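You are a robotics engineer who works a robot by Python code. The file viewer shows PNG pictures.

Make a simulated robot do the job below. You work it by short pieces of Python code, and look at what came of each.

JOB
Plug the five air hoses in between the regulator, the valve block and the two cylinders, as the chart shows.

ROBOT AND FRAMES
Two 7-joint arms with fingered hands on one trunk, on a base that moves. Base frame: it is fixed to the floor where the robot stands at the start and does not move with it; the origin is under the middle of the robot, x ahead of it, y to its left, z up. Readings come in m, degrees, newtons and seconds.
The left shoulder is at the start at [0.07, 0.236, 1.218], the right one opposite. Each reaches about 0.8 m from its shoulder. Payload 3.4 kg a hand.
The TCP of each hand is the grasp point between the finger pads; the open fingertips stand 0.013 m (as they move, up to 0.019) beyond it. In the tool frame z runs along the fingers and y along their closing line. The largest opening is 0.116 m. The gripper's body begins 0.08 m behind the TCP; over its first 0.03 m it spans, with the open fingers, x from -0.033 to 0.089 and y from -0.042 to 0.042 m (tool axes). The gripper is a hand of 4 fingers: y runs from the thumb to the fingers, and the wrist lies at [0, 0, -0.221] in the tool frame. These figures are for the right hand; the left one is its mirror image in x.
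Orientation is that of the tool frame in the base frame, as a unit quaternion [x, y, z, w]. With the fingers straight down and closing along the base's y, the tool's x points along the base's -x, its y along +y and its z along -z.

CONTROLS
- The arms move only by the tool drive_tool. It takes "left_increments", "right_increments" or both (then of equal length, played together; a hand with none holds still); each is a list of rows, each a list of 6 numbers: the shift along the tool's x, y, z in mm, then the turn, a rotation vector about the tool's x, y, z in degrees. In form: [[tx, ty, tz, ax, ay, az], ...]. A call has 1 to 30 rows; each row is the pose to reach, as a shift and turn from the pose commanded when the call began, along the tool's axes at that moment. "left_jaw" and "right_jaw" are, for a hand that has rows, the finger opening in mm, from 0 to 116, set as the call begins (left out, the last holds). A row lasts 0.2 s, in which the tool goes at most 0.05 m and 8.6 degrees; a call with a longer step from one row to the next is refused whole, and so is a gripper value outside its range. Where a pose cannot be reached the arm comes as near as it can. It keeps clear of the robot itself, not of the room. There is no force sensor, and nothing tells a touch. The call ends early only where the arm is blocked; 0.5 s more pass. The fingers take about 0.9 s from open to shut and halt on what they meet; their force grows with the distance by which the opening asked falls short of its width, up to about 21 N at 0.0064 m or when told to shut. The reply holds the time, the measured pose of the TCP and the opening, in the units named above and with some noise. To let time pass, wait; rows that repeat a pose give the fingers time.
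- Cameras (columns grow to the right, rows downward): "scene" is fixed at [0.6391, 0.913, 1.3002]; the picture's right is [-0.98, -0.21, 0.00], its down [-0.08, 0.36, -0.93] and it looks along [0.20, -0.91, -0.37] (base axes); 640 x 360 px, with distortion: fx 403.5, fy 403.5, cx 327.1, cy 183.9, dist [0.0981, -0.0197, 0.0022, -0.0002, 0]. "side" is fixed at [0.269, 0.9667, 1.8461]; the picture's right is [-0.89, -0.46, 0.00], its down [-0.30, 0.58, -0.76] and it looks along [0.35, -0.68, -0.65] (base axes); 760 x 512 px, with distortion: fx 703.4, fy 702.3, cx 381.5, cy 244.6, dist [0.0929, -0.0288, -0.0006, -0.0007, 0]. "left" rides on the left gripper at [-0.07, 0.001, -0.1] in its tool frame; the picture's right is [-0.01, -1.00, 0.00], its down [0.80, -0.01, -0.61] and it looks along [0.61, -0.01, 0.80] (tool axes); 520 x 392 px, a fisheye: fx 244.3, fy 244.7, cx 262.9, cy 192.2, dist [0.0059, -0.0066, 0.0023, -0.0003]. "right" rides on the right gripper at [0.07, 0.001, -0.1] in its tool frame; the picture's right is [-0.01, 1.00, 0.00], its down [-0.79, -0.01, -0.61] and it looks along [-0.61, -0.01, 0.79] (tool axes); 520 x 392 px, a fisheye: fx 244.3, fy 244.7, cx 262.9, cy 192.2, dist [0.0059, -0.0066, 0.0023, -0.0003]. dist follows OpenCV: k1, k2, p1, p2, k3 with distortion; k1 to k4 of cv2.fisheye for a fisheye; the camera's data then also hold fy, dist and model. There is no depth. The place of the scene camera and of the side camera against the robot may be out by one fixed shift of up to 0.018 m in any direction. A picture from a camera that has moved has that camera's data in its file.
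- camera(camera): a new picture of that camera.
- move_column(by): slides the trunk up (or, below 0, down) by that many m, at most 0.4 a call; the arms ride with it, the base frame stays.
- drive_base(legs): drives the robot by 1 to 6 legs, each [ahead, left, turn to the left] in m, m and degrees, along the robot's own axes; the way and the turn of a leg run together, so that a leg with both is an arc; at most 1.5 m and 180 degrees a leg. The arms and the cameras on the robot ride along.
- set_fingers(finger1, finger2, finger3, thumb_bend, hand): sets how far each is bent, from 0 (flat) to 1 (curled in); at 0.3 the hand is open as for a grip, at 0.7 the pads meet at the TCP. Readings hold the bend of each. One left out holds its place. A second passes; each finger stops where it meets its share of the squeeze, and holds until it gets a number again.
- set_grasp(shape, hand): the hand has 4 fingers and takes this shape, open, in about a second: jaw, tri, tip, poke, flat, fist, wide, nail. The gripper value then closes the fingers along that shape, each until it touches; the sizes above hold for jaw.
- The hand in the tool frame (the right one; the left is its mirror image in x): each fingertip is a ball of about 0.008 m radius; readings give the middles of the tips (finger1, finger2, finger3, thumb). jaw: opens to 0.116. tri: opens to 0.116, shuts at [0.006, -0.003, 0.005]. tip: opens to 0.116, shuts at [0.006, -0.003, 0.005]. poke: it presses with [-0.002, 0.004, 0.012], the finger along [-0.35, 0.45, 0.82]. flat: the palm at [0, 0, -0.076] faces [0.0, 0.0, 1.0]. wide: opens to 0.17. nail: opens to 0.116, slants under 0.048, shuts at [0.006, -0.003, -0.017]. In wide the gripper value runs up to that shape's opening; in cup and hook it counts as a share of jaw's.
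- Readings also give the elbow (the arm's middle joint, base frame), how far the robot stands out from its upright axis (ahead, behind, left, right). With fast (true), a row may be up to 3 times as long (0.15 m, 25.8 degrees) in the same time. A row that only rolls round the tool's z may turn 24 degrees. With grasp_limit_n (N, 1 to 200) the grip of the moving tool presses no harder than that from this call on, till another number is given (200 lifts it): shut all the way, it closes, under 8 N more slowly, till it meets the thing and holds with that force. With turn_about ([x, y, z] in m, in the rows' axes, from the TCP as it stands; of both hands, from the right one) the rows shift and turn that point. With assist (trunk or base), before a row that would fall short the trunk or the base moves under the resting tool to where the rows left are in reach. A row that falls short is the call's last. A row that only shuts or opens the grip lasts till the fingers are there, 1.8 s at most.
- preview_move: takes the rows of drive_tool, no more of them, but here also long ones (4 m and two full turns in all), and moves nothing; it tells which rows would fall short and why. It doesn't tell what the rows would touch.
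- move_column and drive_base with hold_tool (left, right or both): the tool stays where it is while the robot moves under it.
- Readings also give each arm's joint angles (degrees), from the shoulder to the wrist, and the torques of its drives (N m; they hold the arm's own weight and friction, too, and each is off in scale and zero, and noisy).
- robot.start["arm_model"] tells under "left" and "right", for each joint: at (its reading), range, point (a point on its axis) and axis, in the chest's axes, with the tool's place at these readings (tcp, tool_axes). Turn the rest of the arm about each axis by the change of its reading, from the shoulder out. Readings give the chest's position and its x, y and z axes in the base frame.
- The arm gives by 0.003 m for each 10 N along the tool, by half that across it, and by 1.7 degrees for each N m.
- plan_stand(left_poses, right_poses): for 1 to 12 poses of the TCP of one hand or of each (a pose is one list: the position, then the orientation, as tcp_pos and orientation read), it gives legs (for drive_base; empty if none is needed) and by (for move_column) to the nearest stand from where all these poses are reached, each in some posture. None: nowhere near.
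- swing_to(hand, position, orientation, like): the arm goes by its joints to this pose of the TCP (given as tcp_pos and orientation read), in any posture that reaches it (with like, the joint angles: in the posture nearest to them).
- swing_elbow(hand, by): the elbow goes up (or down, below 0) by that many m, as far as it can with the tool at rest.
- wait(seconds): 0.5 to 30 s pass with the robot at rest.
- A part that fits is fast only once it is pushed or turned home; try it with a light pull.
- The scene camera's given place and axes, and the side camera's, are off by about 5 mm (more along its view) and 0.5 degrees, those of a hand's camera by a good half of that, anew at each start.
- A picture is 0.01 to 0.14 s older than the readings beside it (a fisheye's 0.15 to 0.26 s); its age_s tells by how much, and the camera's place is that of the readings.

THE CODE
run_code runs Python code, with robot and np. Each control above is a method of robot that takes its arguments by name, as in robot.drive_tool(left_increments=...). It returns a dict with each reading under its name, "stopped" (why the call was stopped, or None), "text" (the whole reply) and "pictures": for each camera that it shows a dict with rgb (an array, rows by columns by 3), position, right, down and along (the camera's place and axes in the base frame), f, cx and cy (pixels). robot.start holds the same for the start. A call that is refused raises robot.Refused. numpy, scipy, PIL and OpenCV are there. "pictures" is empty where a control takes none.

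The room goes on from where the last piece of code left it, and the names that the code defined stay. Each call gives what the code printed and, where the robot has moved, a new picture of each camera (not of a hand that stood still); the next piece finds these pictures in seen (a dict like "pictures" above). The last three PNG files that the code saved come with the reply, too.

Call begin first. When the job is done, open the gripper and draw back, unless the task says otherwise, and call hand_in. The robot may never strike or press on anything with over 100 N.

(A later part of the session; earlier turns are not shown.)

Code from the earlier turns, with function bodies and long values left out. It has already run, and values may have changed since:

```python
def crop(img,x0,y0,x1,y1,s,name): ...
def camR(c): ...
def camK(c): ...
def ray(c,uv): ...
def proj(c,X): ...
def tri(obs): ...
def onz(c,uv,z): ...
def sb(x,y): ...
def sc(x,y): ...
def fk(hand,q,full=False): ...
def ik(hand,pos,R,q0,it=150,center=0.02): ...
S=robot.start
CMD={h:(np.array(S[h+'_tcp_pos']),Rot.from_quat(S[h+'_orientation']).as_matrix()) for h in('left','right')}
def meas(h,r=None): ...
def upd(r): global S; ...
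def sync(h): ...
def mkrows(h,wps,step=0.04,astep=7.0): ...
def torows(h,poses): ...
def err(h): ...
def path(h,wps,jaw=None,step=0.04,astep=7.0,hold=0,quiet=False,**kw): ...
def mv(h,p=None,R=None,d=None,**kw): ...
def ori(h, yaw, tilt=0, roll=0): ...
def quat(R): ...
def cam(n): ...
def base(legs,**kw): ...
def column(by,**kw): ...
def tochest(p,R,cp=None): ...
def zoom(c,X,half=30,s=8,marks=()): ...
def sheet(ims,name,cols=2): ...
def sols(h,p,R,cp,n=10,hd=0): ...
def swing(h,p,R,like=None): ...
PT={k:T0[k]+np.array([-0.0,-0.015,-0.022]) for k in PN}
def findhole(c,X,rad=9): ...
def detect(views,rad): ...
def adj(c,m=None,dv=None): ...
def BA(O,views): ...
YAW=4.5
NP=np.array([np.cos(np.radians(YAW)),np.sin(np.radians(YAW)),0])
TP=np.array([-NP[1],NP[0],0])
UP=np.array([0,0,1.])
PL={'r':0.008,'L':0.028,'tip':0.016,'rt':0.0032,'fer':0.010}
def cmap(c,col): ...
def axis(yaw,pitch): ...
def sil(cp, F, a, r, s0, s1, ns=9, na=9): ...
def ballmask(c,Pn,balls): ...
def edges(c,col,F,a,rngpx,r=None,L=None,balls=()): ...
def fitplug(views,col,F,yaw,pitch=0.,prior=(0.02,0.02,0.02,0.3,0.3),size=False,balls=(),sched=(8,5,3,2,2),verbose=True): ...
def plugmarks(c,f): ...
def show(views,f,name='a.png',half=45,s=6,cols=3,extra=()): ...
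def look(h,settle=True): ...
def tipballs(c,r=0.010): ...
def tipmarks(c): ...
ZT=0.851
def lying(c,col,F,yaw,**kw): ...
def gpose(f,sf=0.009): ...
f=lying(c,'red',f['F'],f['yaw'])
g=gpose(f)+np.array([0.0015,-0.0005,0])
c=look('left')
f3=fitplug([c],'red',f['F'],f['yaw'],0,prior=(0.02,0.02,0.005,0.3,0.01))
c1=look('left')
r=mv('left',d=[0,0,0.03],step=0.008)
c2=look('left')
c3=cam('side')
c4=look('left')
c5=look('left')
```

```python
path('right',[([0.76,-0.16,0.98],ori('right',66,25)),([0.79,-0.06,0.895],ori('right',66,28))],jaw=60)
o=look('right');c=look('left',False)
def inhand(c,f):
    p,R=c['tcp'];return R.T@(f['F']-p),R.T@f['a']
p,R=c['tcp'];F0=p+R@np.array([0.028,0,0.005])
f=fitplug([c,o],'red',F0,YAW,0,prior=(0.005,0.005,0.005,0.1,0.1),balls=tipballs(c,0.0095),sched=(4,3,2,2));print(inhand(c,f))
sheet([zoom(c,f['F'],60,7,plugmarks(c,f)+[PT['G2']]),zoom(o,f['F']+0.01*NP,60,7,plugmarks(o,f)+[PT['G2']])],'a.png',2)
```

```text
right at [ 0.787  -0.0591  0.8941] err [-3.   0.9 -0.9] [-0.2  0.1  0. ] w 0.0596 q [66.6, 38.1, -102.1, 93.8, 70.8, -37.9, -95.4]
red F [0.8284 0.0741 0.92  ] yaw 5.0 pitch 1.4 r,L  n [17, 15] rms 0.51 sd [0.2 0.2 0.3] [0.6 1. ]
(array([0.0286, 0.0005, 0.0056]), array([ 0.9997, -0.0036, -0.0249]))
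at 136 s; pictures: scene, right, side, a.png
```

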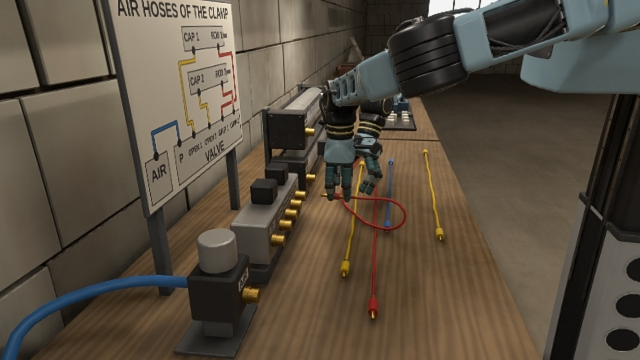

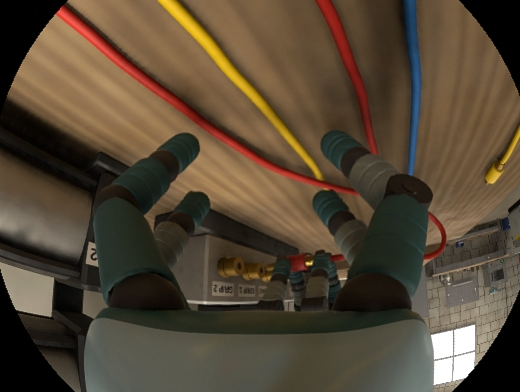

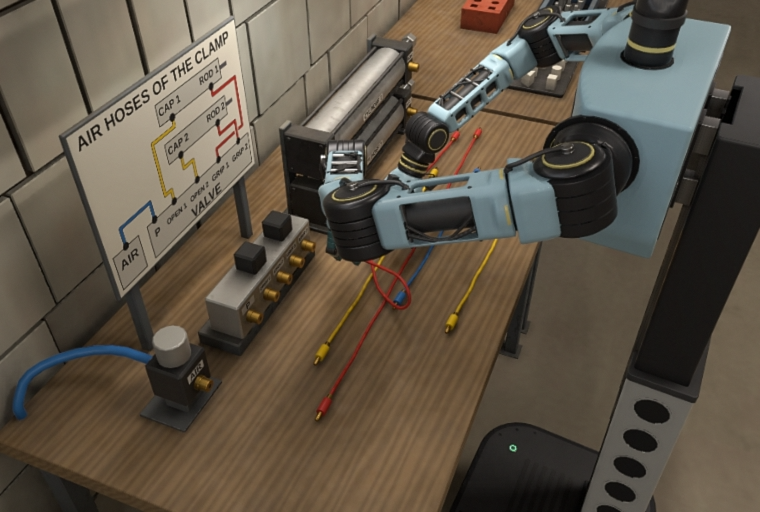

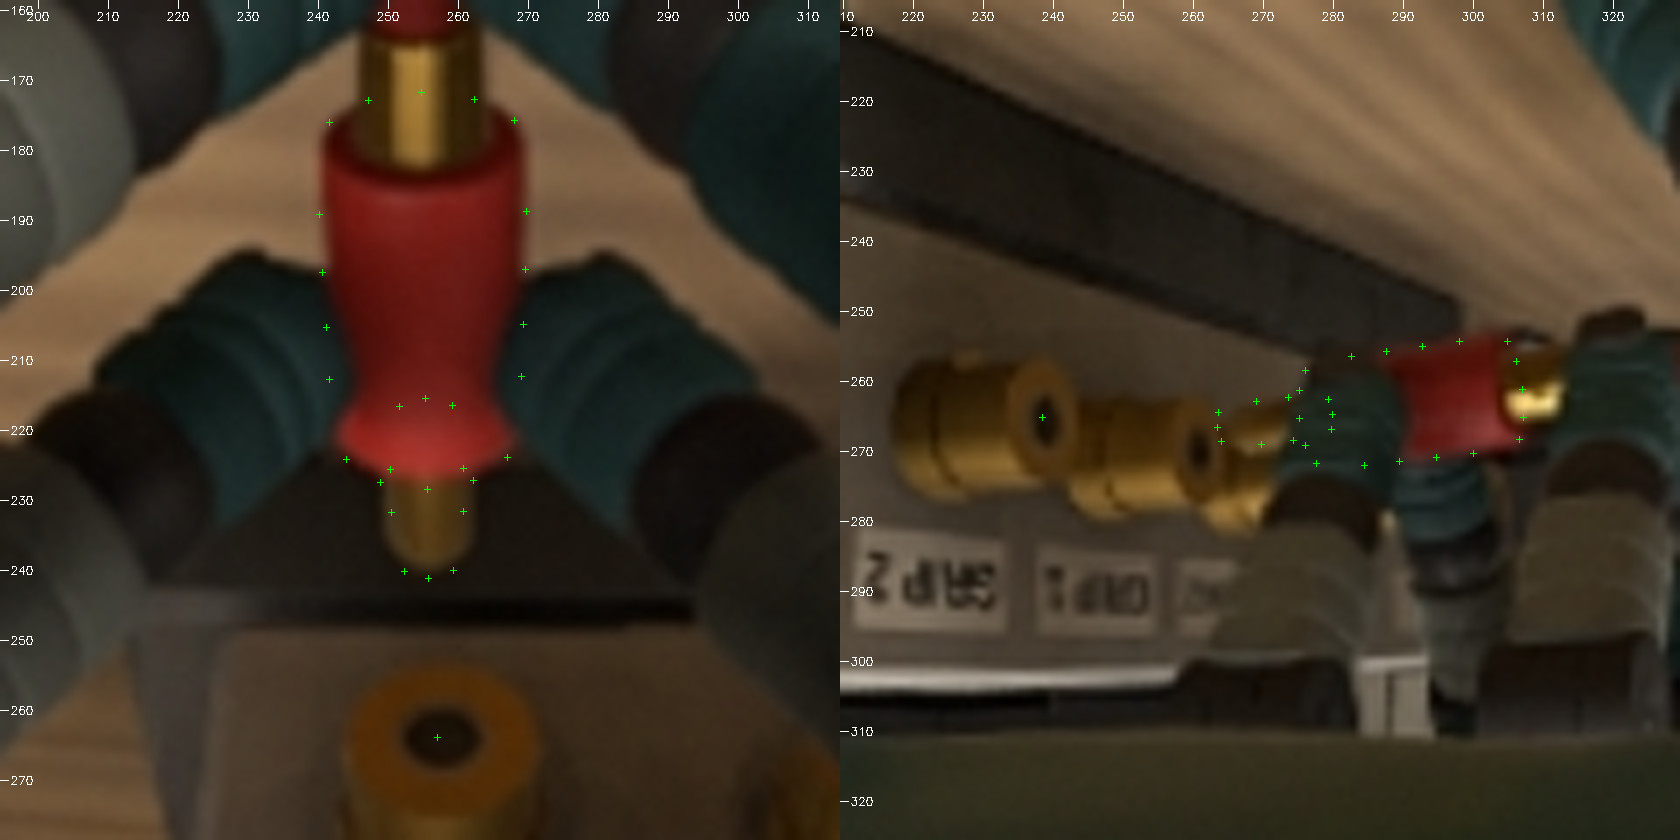

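```python
PL['rt']=0.0038
HOLD={'left':(np.array([0.0284,0.0005,0.0053]),np.array([1,-0.0036,-0.01]))}
AX=np.array([NP,TP,UP])
def held(c,col='red'):
    p,R=c['tcp'];Fh,ah=HOLD[c['hand']];a=R@ah;a/=np.linalg.norm(a)
    return dict(F=p+R@Fh,a=a,r=PL['r'],L=PL['L'],col=col,yaw=np.degrees(np.arctan2(a[1],a[0])),pitch=np.degrees(np.arcsin(a[2])))
def rel(c,port,hole=True):
    f=held(c);tip=f['F']+f['a']*PL['tip'];X=PT[port].copy();s=''
    if hole:
        hr=findhole(c,X,5)
        if hr is not None:
            d=ray(c,hr[0]);Y=c['position']+d*((X-c['position'])@d);dd=AX@(Y-X);s='hole off %s'%np.round(dd*1000,1);X=X+0.8*(Y-X)
    e=AX@(tip-X);print('tip-port (along,left,up) mm',np.round(e*1000,1),'yaw %.1f pitch %.1f'%(f['yaw']-YAW,f['pitch']),s)
    return e
def align(h,port,gap,n=3,tol=0.0005,hole=True):
    for i in range(n):
        c=look(h);e=rel(c,port,hole)-np.array([-gap,0,0])
        if np.abs(e[1:]).max()<tol and abs(e[0])<0.0015:break
        if i<n-1: mv(h,d=-AX.T@e*(1 if i==0 else 0.8),step=0.01,quiet=True)
    return c
c=align('left','G2',0.012,2)
c=align('left','G2',0.004,3)
o=look('right');f=held(c)
sheet([zoom(c,PT['G2'],40,10,plugmarks(c,f)+[PT['G2']]),zoom(o,PT['G2'],40,10,[f['F']+f['a']*0.016,PT['G2']])],'a.png',2)
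```

```text
tip-port (along,left,up) mm [-34.2  -1.2   3.6] yaw 0.5 pitch 0.6 hole off [ 0.   0.6 -0. ]
tip-port (along,left,up) mm [-12.7   0.6   0.4] yaw 0.4 pitch 0.6 hole off [-0.2  0.2 -0.3]
tip-port (along,left,up) mm [-12.7   0.7   0.4] yaw 0.4 pitch 0.6 hole off [-0.2  0.2 -0.3]
tip-port (along,left,up) mm [-3.6  0.3 -0.8] yaw 0.4 pitch 0.6 hole off [ 0.9 -0.1  1. ]
tip-port (along,left,up) mm [-3.9 -0.1 -0.7] yaw 0.4 pitch 0.6 hole off [0.9 0.6 1. ]
at 141 s; pictures: scene, left, side, a.png
```

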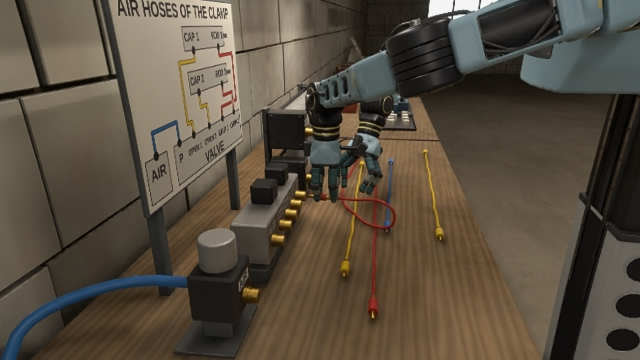

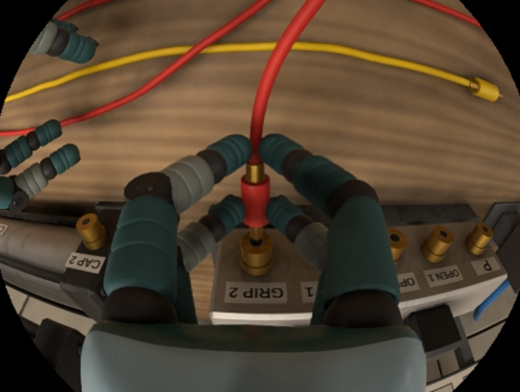

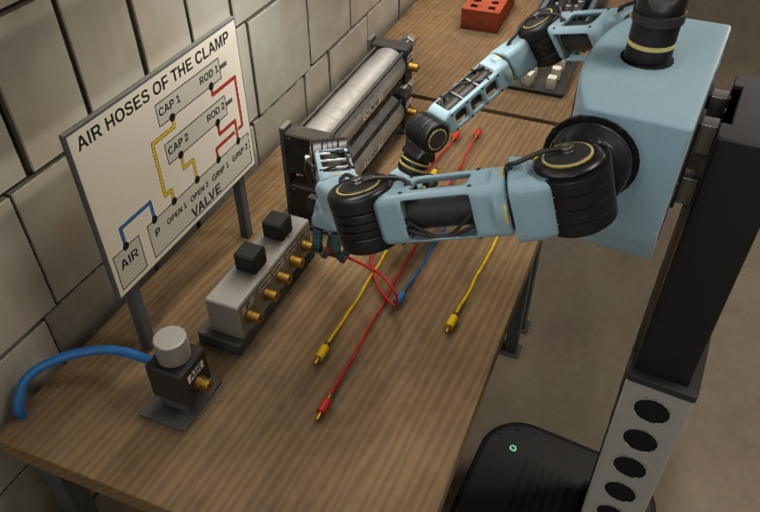

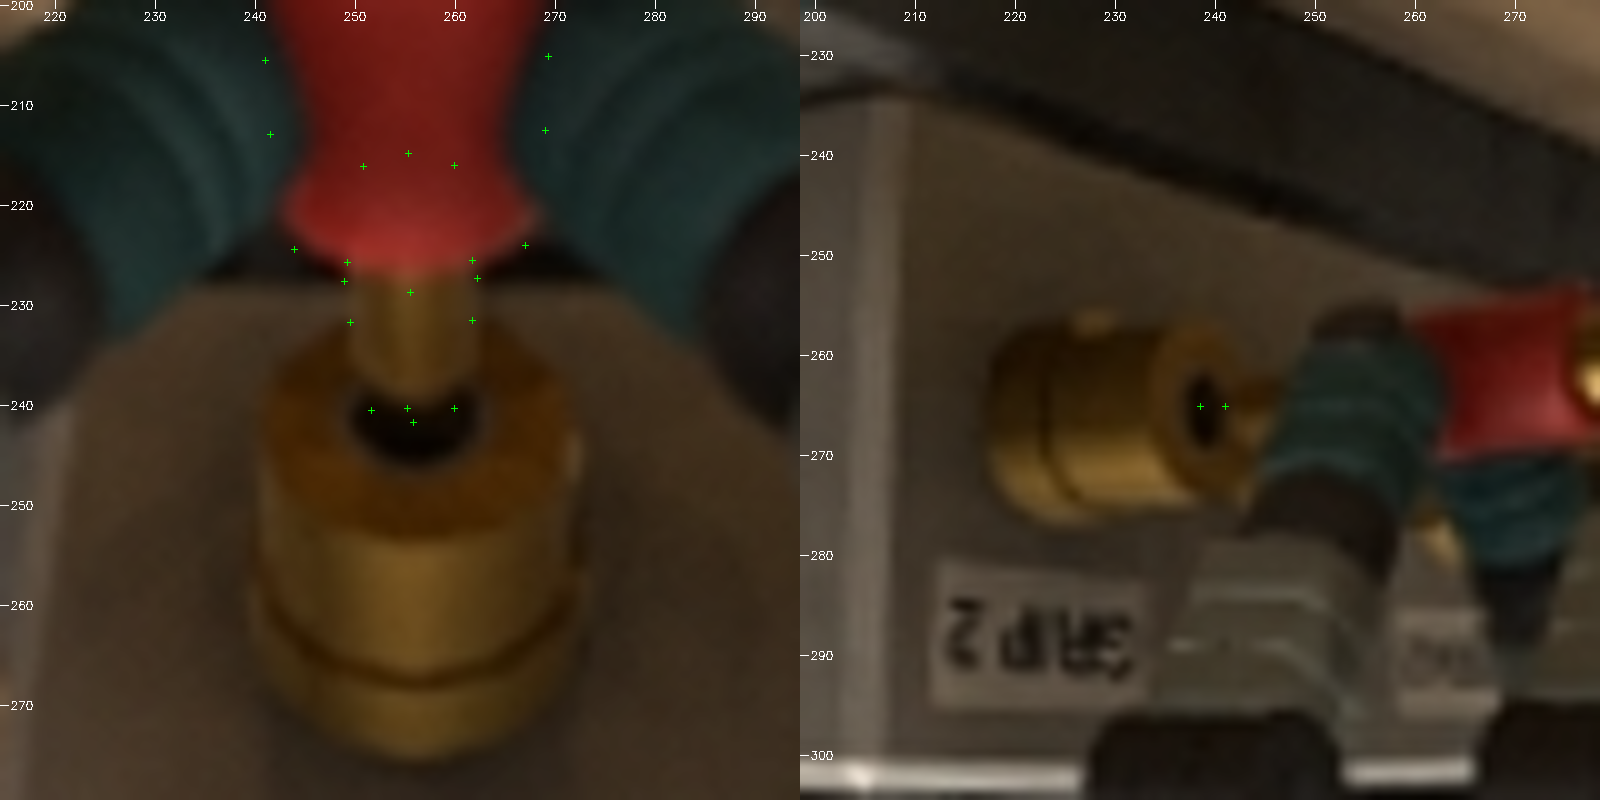

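```python
def force(h,t0):
    p,Rt,pts,axs=fk(h,S[h+'_joint angles'],True);C=np.array(S['chest axes']).T
    J=np.cross(axs,p-pts)@C.T
    return np.linalg.lstsq(J,np.array(S[h+'_joint torques'])-t0,rcond=None)[0]
t0=np.array(S['left_joint torques']);ims=[];P0=CMD['left'][0].copy()
for d in(0.003,0.007,0.011,0.015,0.018):
    r=mv('left',P0+NP*d,step=0.002,quiet=True);c=look('left');e=rel(c,'G2',False)
    print('   cmd',d,'lag',np.round(AX@(c['tcp'][0]-CMD['left'][0])*1000,1),'F',np.round(AX@force('left',t0),1))
    ims.append(zoom(c,(256,220),45,6,plugmarks(c,held(c))))
    if (AX@(c['tcp'][0]-CMD['left'][0]))[0]<-0.004:break
o=look('right');ims.append(zoom(o,PT['G2'],45,6))
sheet(ims,'a.png',3)
```

```text
tip-port (along,left,up) mm [-1.  -1.2  0.2] yaw 0.4 pitch 0.6 
   cmd 0.003 lag [-0.5 -1.4  0.5] F [-0.2  0.5  0.3]
tip-port (along,left,up) mm [ 2.7  0.2 -0.7] yaw 0.4 pitch 0.6 
   cmd 0.007 lag [-0.9  0.  -0.5] F [-0.   0.5  0.4]
tip-port (along,left,up) mm [6.3 0.3 0.6] yaw 0.4 pitch 0.5 
   cmd 0.011 lag [-1.2  0.1  0.9] F [ 4.  -0.5  0.6]
tip-port (along,left,up) mm [ 9.9 -0.1  0.3] yaw 0.5 pitch 0.5 
   cmd 0.015 lag [-1.6 -0.3  0.7] F [ 4.3 -0.9  0.7]
tip-port (along,left,up) mm [11.5 -0.5  0.6] yaw 0.5 pitch 0.4 
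   cmd 0.018 lag [-3.  -0.8  1. ] F [ 7.5 -1.3  0.1]
at 148 s; pictures: scene, left, side, a.png
```

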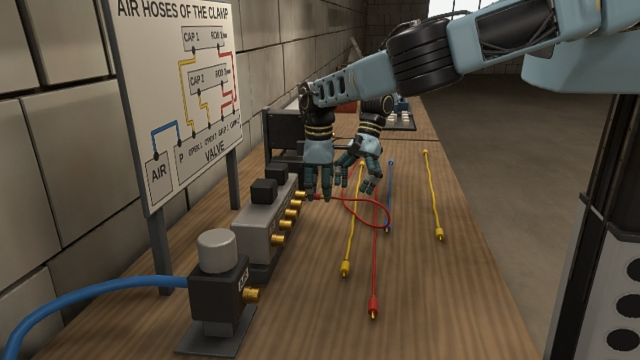

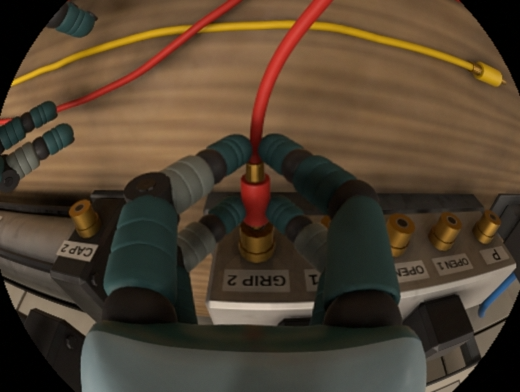

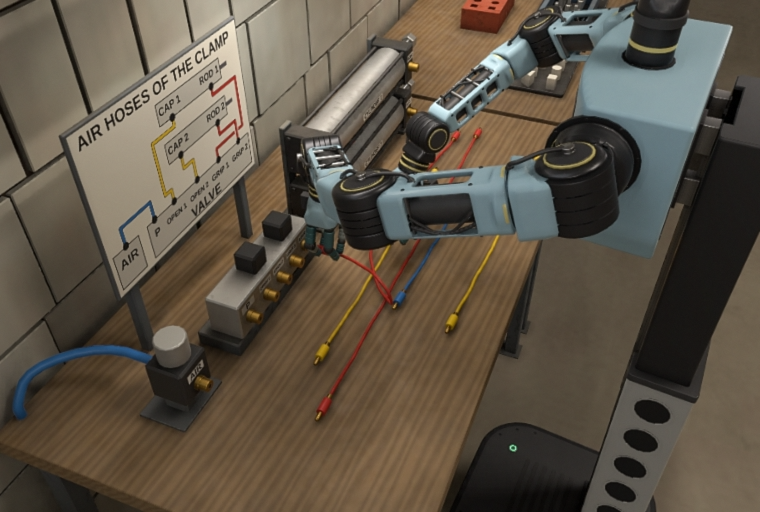

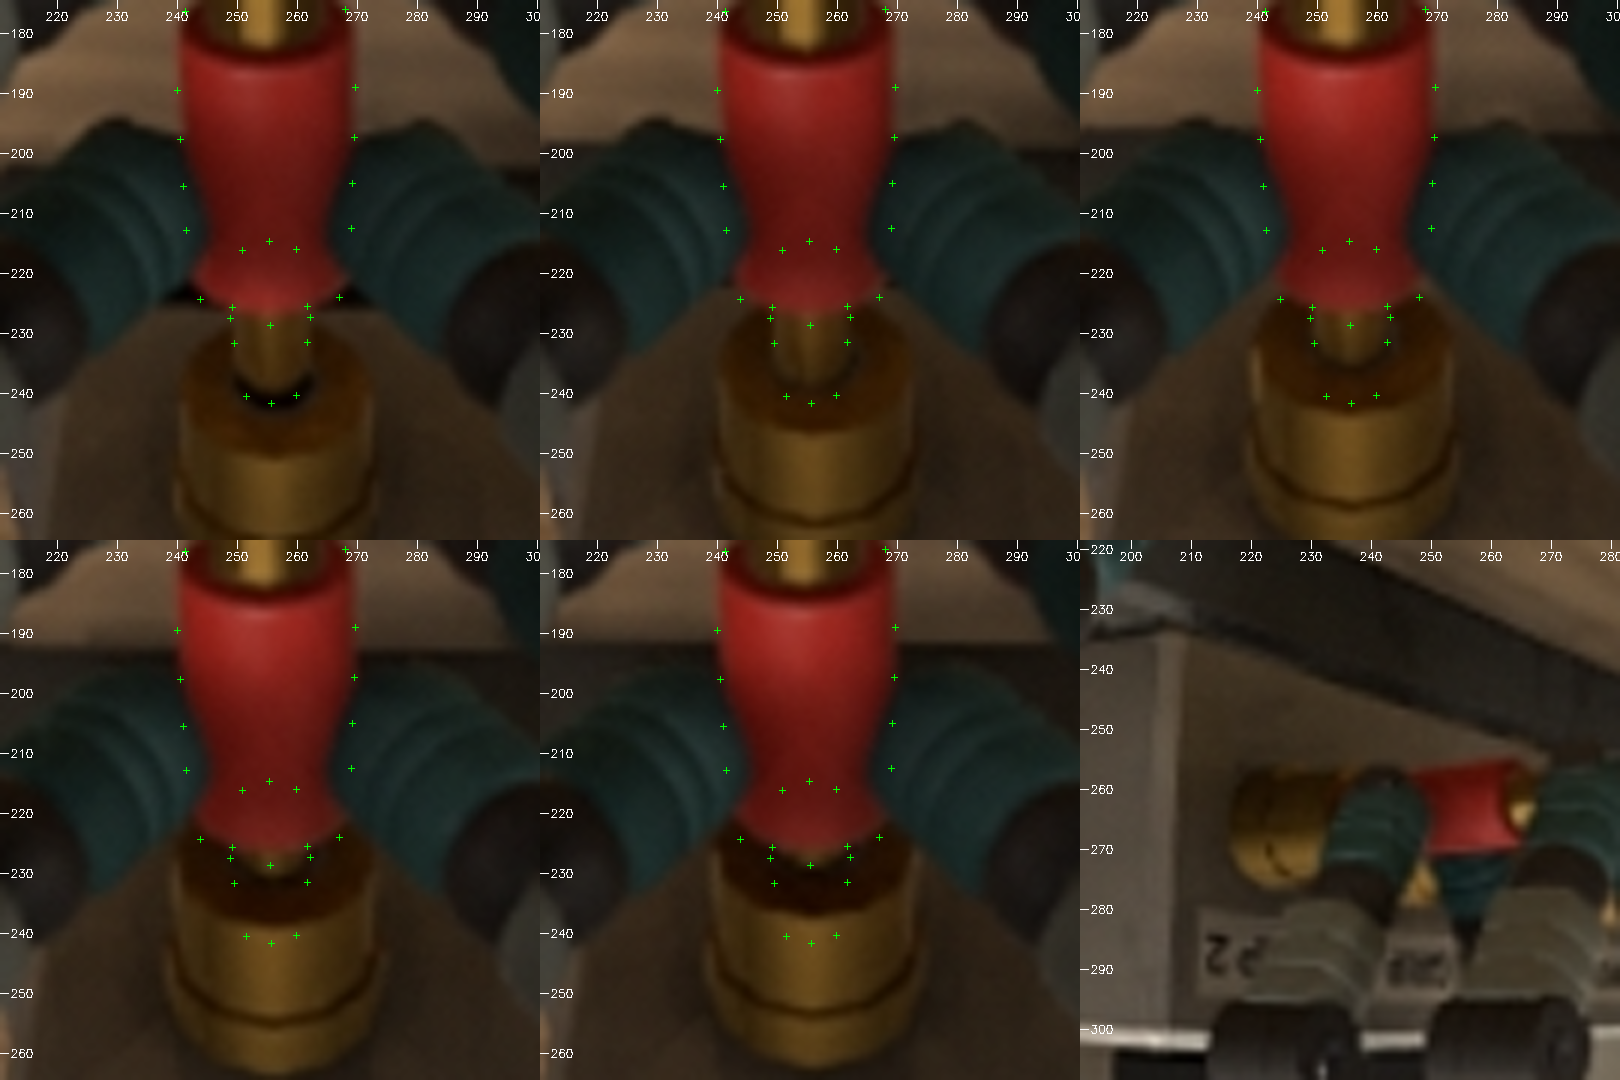

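```python
ims=[]
for d in(0.020,0.022,0.024,0.026,0.028):
    r=mv('left',P0+NP*d,step=0.002,quiet=True);c=look('left');e=rel(c,'G2',False)
    print('   cmd',d,'lag',np.round(AX@(c['tcp'][0]-CMD['left'][0])*1000,1),'F',np.round(AX@force('left',t0),1))
    ims.append(zoom(c,(256,220),45,6,plugmarks(c,held(c))))
    if (AX@force('left',t0))[0]>22:break
o=look('right');ims.append(zoom(o,PT['G2'],45,6))
sheet(ims,'a.png',3)
```

```text
tip-port (along,left,up) mm [11.3  0.5  0.8] yaw 0.4 pitch 0.2 
   cmd 0.02 lag [-5.2  0.3  1.4] F [10.8 -2.2 -0.9]
tip-port (along,left,up) mm [13.2 -0.3  0.8] yaw 0.3 pitch 0.2 
   cmd 0.022 lag [-5.3 -0.4  1.3] F [15.5 -1.6 -2.3]
tip-port (along,left,up) mm [13.9 -0.7  0.1] yaw 0.2 pitch 0.1 
   cmd 0.024 lag [-6.6 -0.8  0.8] F [17.9 -1.1 -0.8]
tip-port (along,left,up) mm [17.6 -0.8  0.7] yaw 0.3 pitch 0.3 
   cmd 0.026 lag [-4.9 -0.9  1.2] F [13.7 -0.6 -0.8]
tip-port (along,left,up) mm [17.9 -0.8  0.5] yaw 0.3 pitch 0.2 
   cmd 0.028 lag [-6.6 -0.9  1.1] F [17.2 -1.5 -2.5]
at 153 s; pictures: scene, left, side, a.png
```

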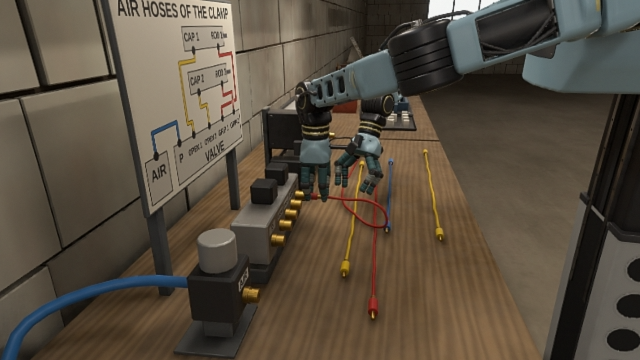

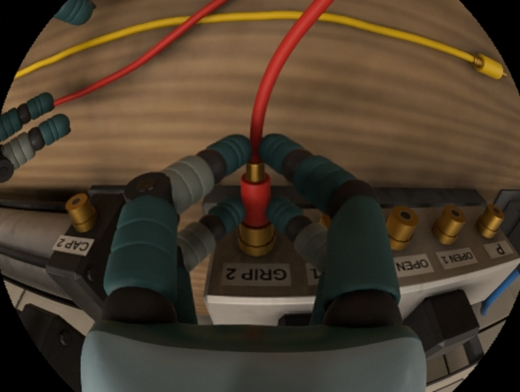

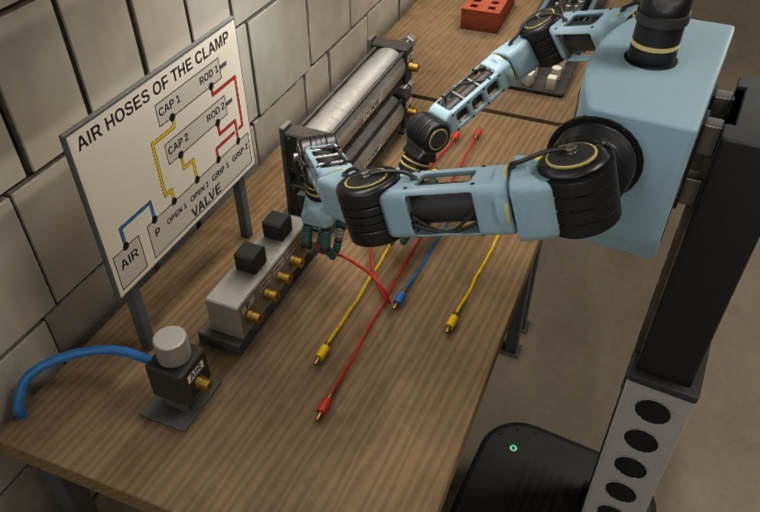

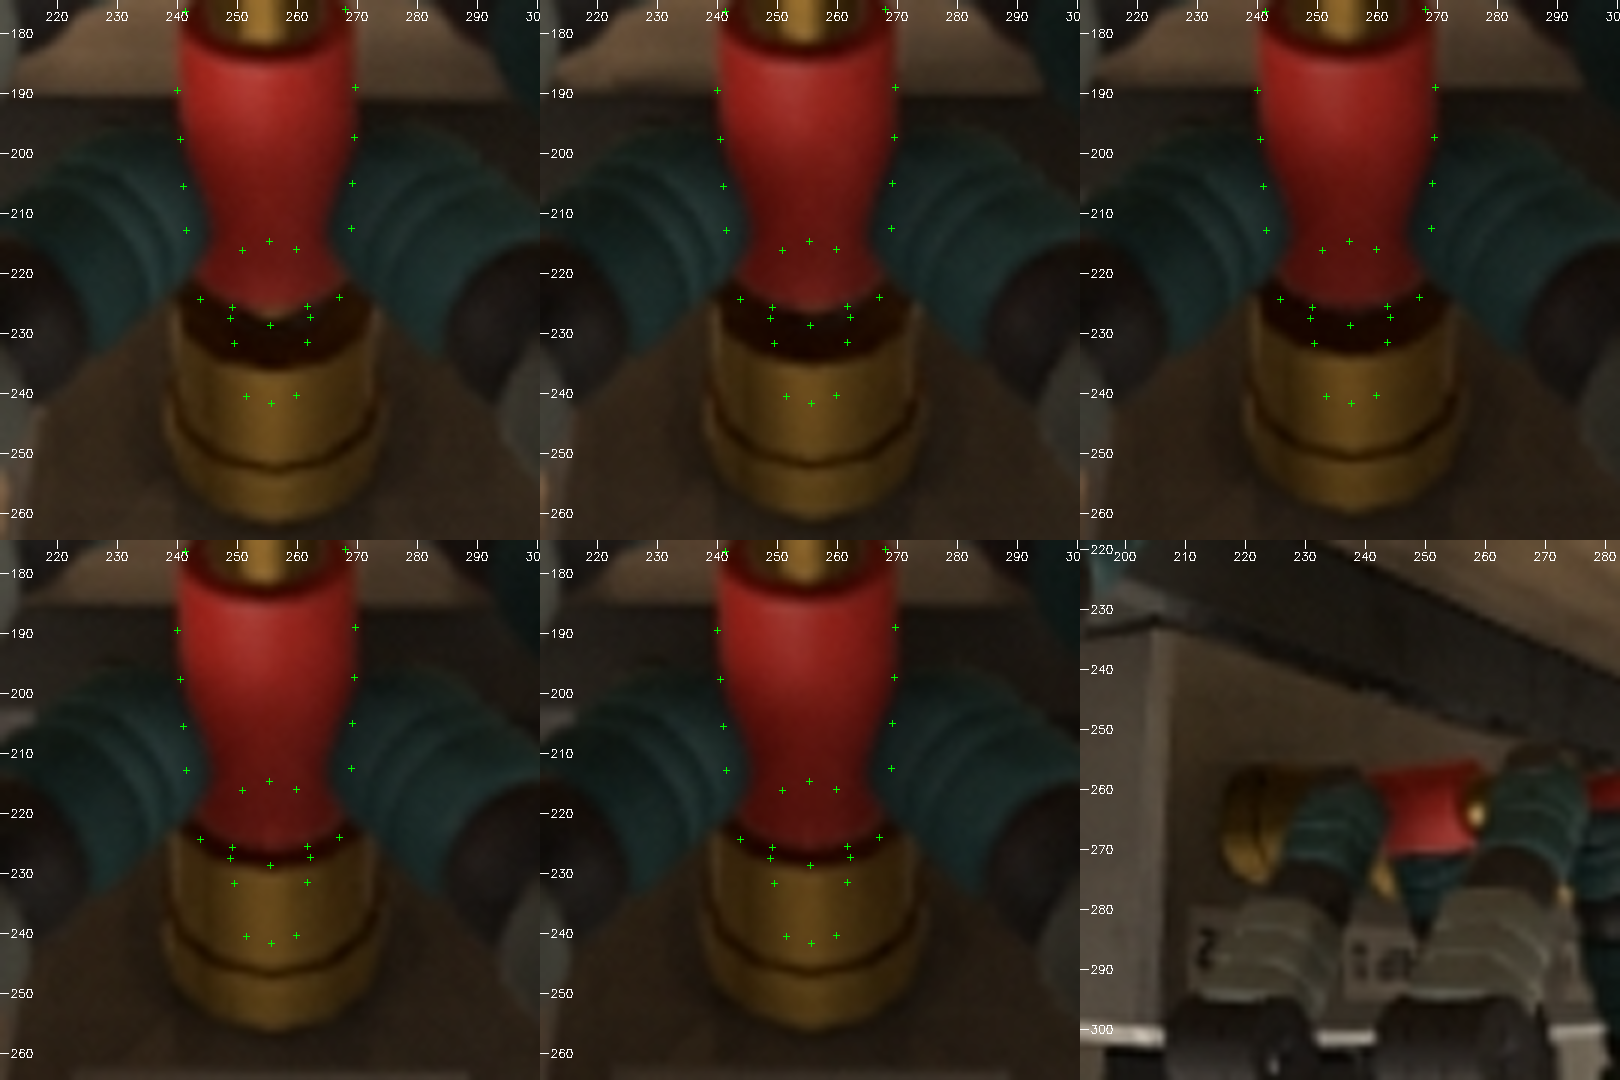

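```python
ims=[]
for d in(0.0215,0.019,0.0175,0.021):
    r=mv('left',P0+NP*d,step=0.002,quiet=True);c=look('left');e=rel(c,'G2',False)
    print('   cmd',d,'lag',np.round(AX@(c['tcp'][0]-CMD['left'][0])*1000,1),'F',np.round(AX@force('left',t0),1))
    ims.append(zoom(c,(256,220),45,6,plugmarks(c,held(c))))
mv('left',jaw=26,hold=3);c=look('left');ims.append(zoom(c,(256,220),45,6))
mv('left',d=-NP*0.005+[0,0,0.04],step=0.01);mv('left',d=-NP*0.04+[0,0,0.05],step=0.02)
o=look('right');ims.append(zoom(o,PT['G2'],45,6))
sheet(ims,'a.png',3)
```

```text
tip-port (along,left,up) mm [17.3  0.3  0.7] yaw 0.3 pitch 0.5 
   cmd 0.0215 lag [-0.7  0.2  1.1] F [2.2 0.6 0.8]
tip-port (along,left,up) mm [17.4  0.8  1.4] yaw 0.4 pitch 0.7 
   cmd 0.019 lag [1.9 0.6 1.5] F [-4.3  0.4 -0.4]
tip-port (along,left,up) mm [17.3  0.8  1.4] yaw 0.3 pitch 0.8 
   cmd 0.0175 lag [3.2 0.7 1.5] F [-6.9  0.7 -0.6]
tip-port (along,left,up) mm [17.5  0.8  1.3] yaw 0.4 pitch 0.7 
   cmd 0.021 lag [0.  0.6 1.5] F [-0.5 -1.6 -1.9]
left at [0.8508 0.0777 0.923 ] err [-0.6  0.4  1.3] [ 0.1 -0.1  0.2] w 0.0256 q [71.7, 15.2, -94.8, 62.4, 78.2, -73.4, -35.6]
left at [0.8443 0.0768 0.9621] err [-2.1 -0.1  0.4] [ 0.1 -0.2  0.2] w 0.0256 q [76.5, 18.5, -95.1, 69.9, 80.7, -76.6, -32.2]
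left at [0.8063 0.0734 1.0117] err [-0.2 -0.3  0. ] [ 0.1 -0.2  0.2] w 0.0256 q [80.4, 25.3, -93.0, 86.8, 81.3, -82.3, -22.9]
at 164 s; pictures: scene, left, side, a.png
```

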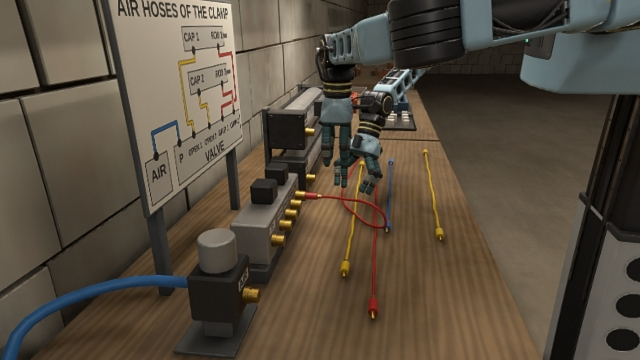

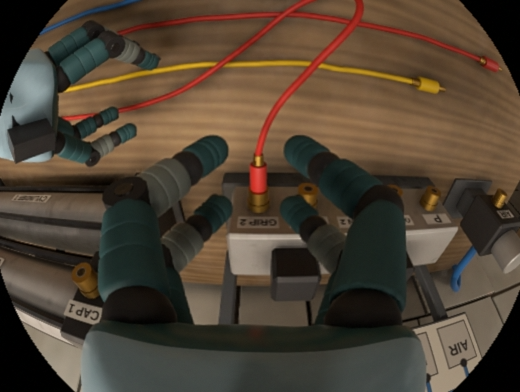

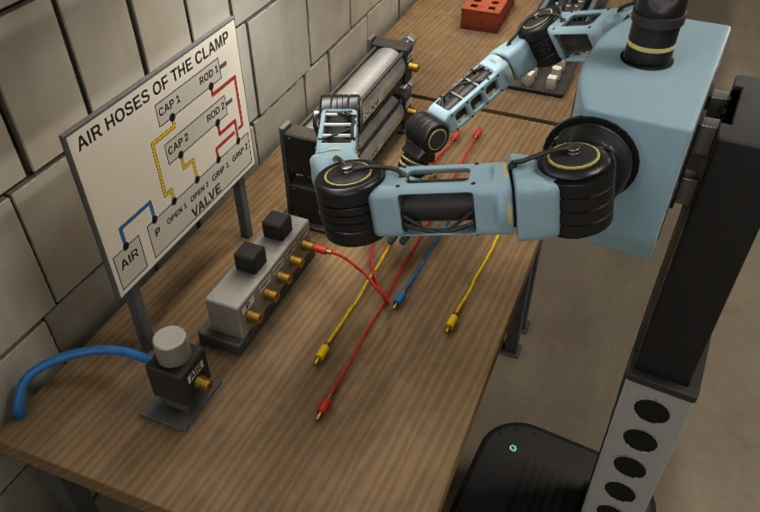

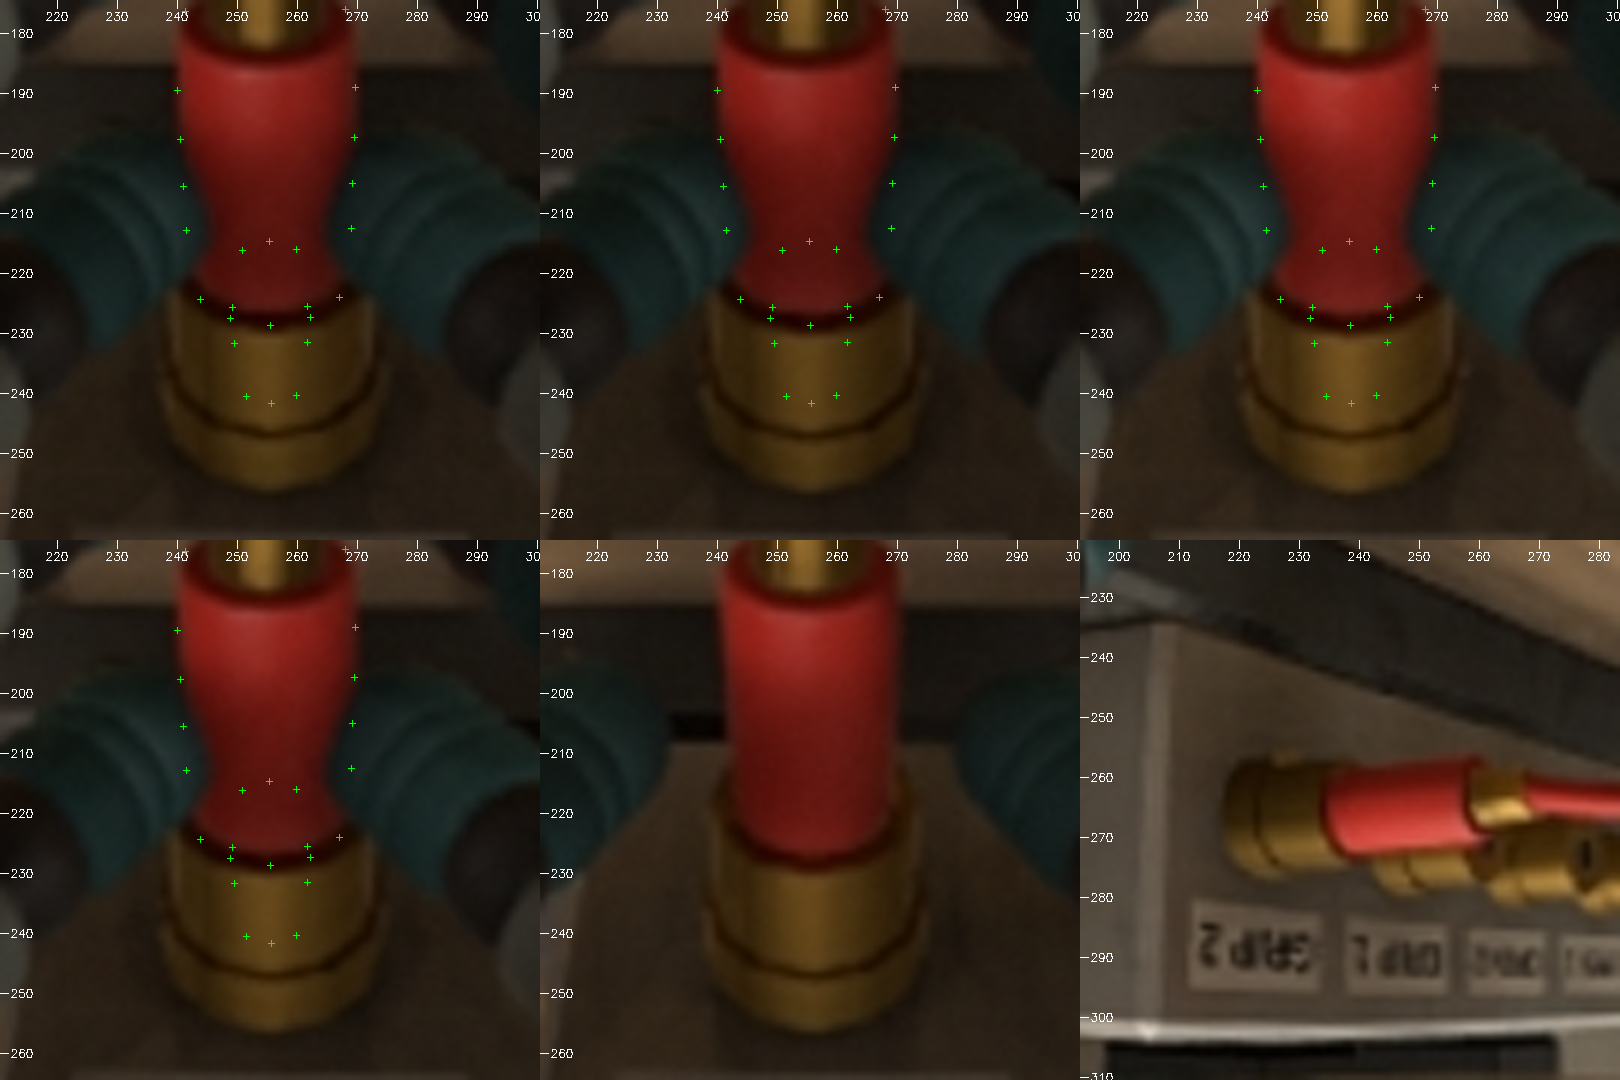

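```python
mv('right',[0.76,-0.12,1.06],ori('right',80,45),jaw=116)
o=look('right');p,R=meas('left')
mk=[p+R@np.array([x,0,z]) for x in(0.033,0.05) for z in np.arange(0,-0.24,-0.02)]
sheet([zoom(o,p+R@np.array([0,0,-0.1]),130,4,mk)],'a.png',1)
s=cam('scene');sheet([zoom(s,(340,120),80,6)],'b.png',1)
mv('left',[0.70,0.30,1.08],ori('left',YAW))
path('right',[([0.76,-0.30,1.05],ori('right',0)),([0.78,-0.47,0.98],ori('right',-85))],jaw=36)
```

```text
right at [ 0.7588 -0.1207  1.06  ] err [-1.2 -0.7  0. ] [-0.1 -0.2  0.3] w 0.1155 q [70.3, 66.6, -86.7, 113.7, 109.2, -44.2, -138.8]
left at [0.6981 0.2998 1.0782] err [-1.9 -0.2 -1.8] [-0.2 -0.2  0.1] w 0.0256 q [85.0, 78.5, -89.0, 124.4, 86.8, -87.0, -39.4]
right at [ 0.7764 -0.4692  0.9799] err [-3.6  0.8 -0.1] [0.1 0.3 0.3] w 0.0356 q [76.5, 72.4, -94.8, 81.4, 88.6, -72.0, 4.1]
at 174 s; pictures: scene, right, left, side, a.png, b.png
```

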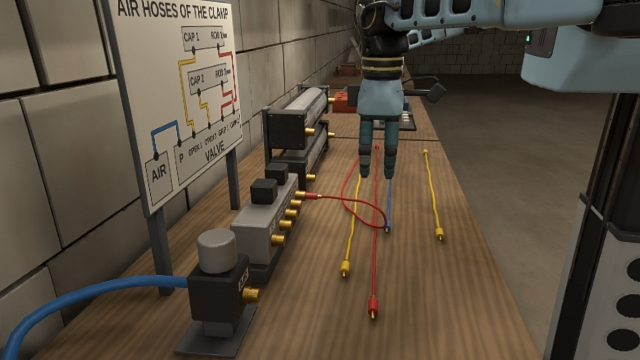

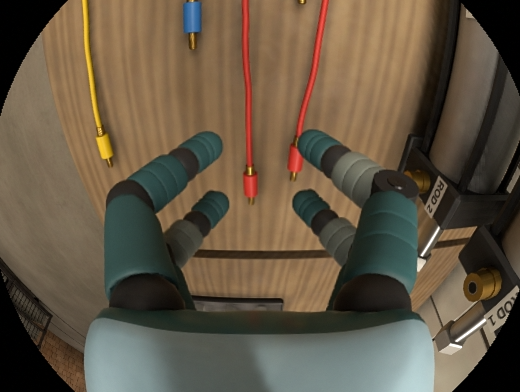

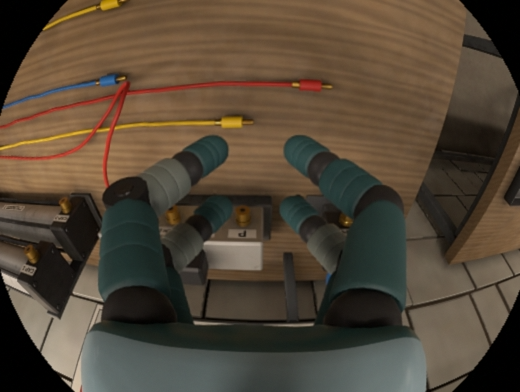

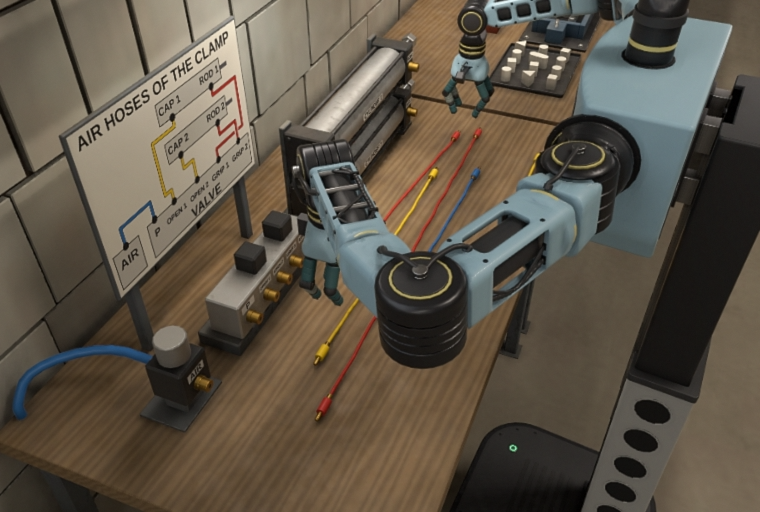

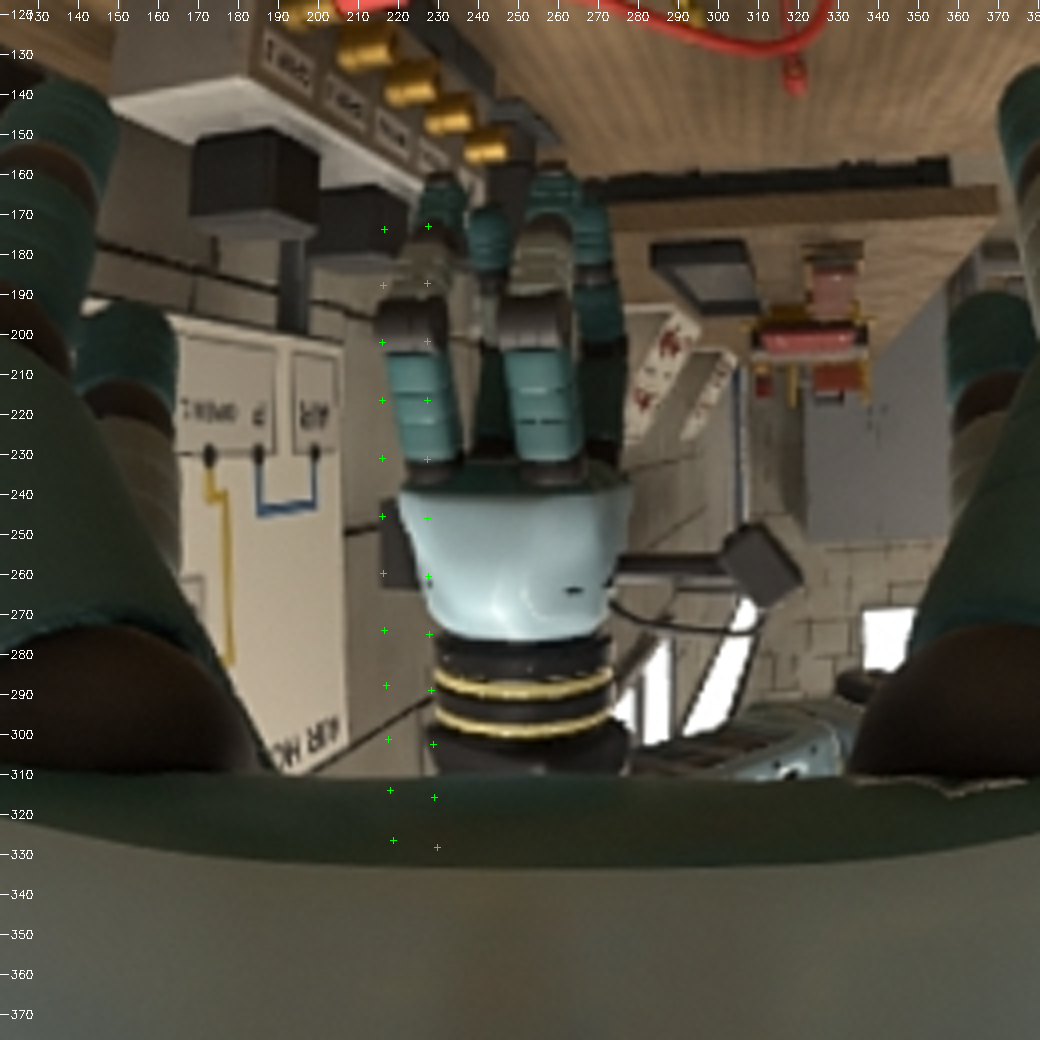

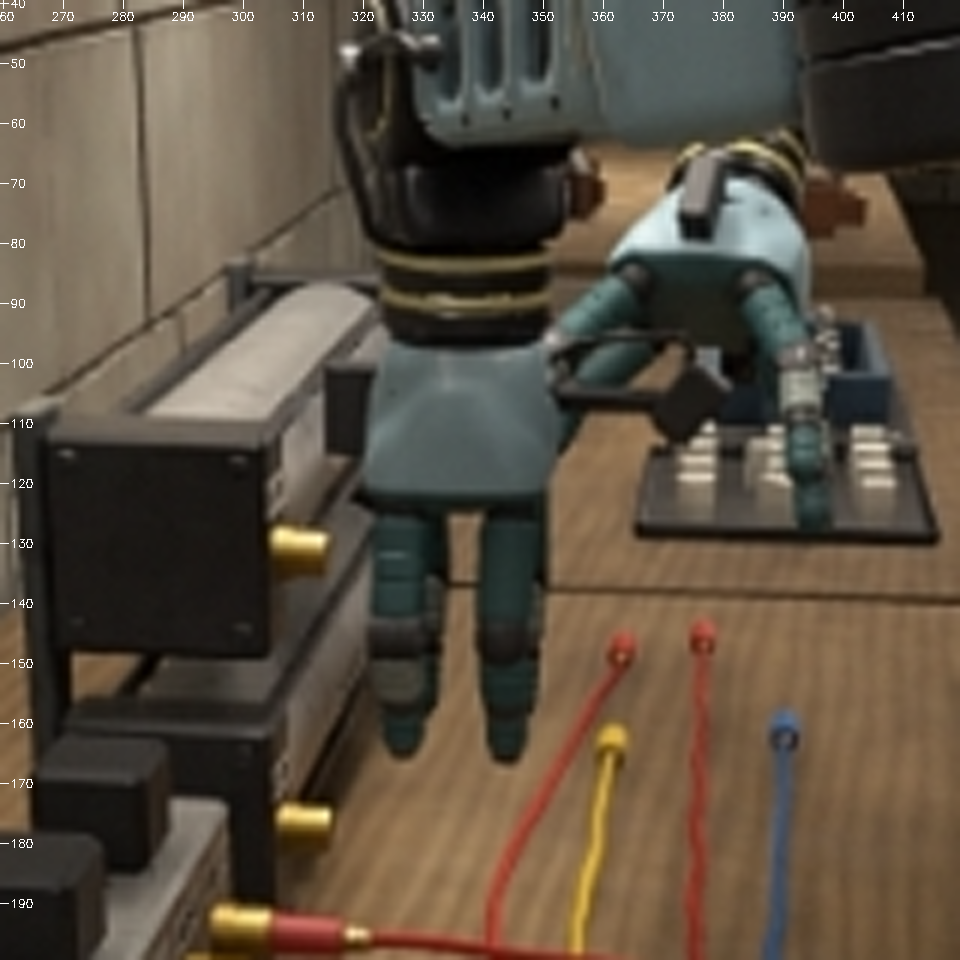

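```python
def guess(c,uvF,uvB):
    F=onz(c,uvF,ZT+0.008);B=onz(c,uvB,ZT+0.008);d=F-B
    return F,np.degrees(np.arctan2(d[1],d[0]))
def near(a,ref):return ref+(a-ref+180)%360-180
def hover(h,f,jaw=30,dz=0.03):
    yaw=f['yaw']
    mv(h,gpose(f)+[0,0,dz],ori(h,yaw),jaw=jaw,step=0.03,quiet=True)
    c=look(h);f=lying(c,f['col'],f['F'],f['yaw'])
    e=gpose(f)+[0,0,dz]-c['tcp'][0]
    mv(h,d=e,R=ori(h,f['yaw']),quiet=True)
    c=look(h);f=lying(c,f['col'],f['F'],f['yaw']);print('left to go',np.round((gpose(f)-c['tcp'][0])*1000,1),S[h+'_joint angles'])
    sheet([zoom(c,(260,170),80,6,plugmarks(c,f))],'a.png',1)
    return c,f
def grab(h,c,f,lift=0.03):
    e=gpose(f)-c['tcp'][0];t=CMD[h][0]+e
    mv(h,t+[0,0,0.004],step=0.01,quiet=True)
    c=look(h);f=lying(c,f['col'],f['F'],f['yaw']);e=gpose(f)-c['tcp'][0];print('last',np.round(e*1000,1))
    t=CMD[h][0]+e;t[2]=0.5*t[2]+0.5*0.8642
    mv(h,t,step=0.004,quiet=True,hold=1)
    c0=look(h)
    mv(h,jaw=20,hold=2,quiet=True);mv(h,jaw=0,hold=4,quiet=True)
    c1=look(h)
    r=mv(h,d=[0,0,lift],step=0.008);print(r[h+'_fingertips'])
    c2=look(h);fh=inhandfit(c2,f['col'],c1['tcp'][0][2]-(ZT+0.008))
    sheet([zoom(c0,(260,190),65,6),zoom(c2,(260,190),65,6,plugmarks(c2,fh))],'a.png',2)
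    return c2
def inhandfit(c,col,zt=None):
    h=c['hand'];p,R=c['tcp'];sg=1 if h=='left' else -1
    # fit in a frame that is tied to the hand: x ahead along the plug, z up
    B=R@np.diag([sg,-sg,-1.]);d=dict(c);d.update(position=B.T@(c['position']-p),right=B.T@c['right'],down=B.T@c['down'],along=B.T@c['along'])
    z=-(HOLD[h][0][2] if zt is None else zt)
    balls=[(B.T@(b-p),r) for b,r in tipballs(c,0.0095)]
    f=fitplug([d],col,np.array([0.028,0,z]),0,0,prior=(0.005,0.004,0.0003,0.1,0.015),balls=balls,sched=(5,3,2,2))
    HOLD[h]=(R.T@B@f['F'],R.T@B@f['a']);return held(c,col)
c=look('right');F,yw=guess(c,(294,171),(296,148));f=lying(c,'red',F,yw)
c,f=hover('right',f)
```

```text
red F [ 0.8172 -0.533   0.8589] yaw -87.5 pitch -0.1 r,L  n [26] rms 0.52 sd [0.2 0.4 0.4] [0.9 0.6]
red F [ 0.8201 -0.5327  0.8589] yaw -88.2 pitch -0.4 r,L  n [32] rms 0.34 sd [0.1 0.3 0.4] [0.5 0.6]
red F [ 0.8186 -0.5334  0.858 ] yaw -88.3 pitch -0.3 r,L  n [33] rms 0.36 sd [0.1 0.4 0.6] [0.5 0.6]
left to go [ -0.2  -0.7 -29.3] [65.9, 53.7, -93.1, 47.0, 95.2, -63.9, -9.6]
at 177 s; pictures: scene, right, side, a.png
```

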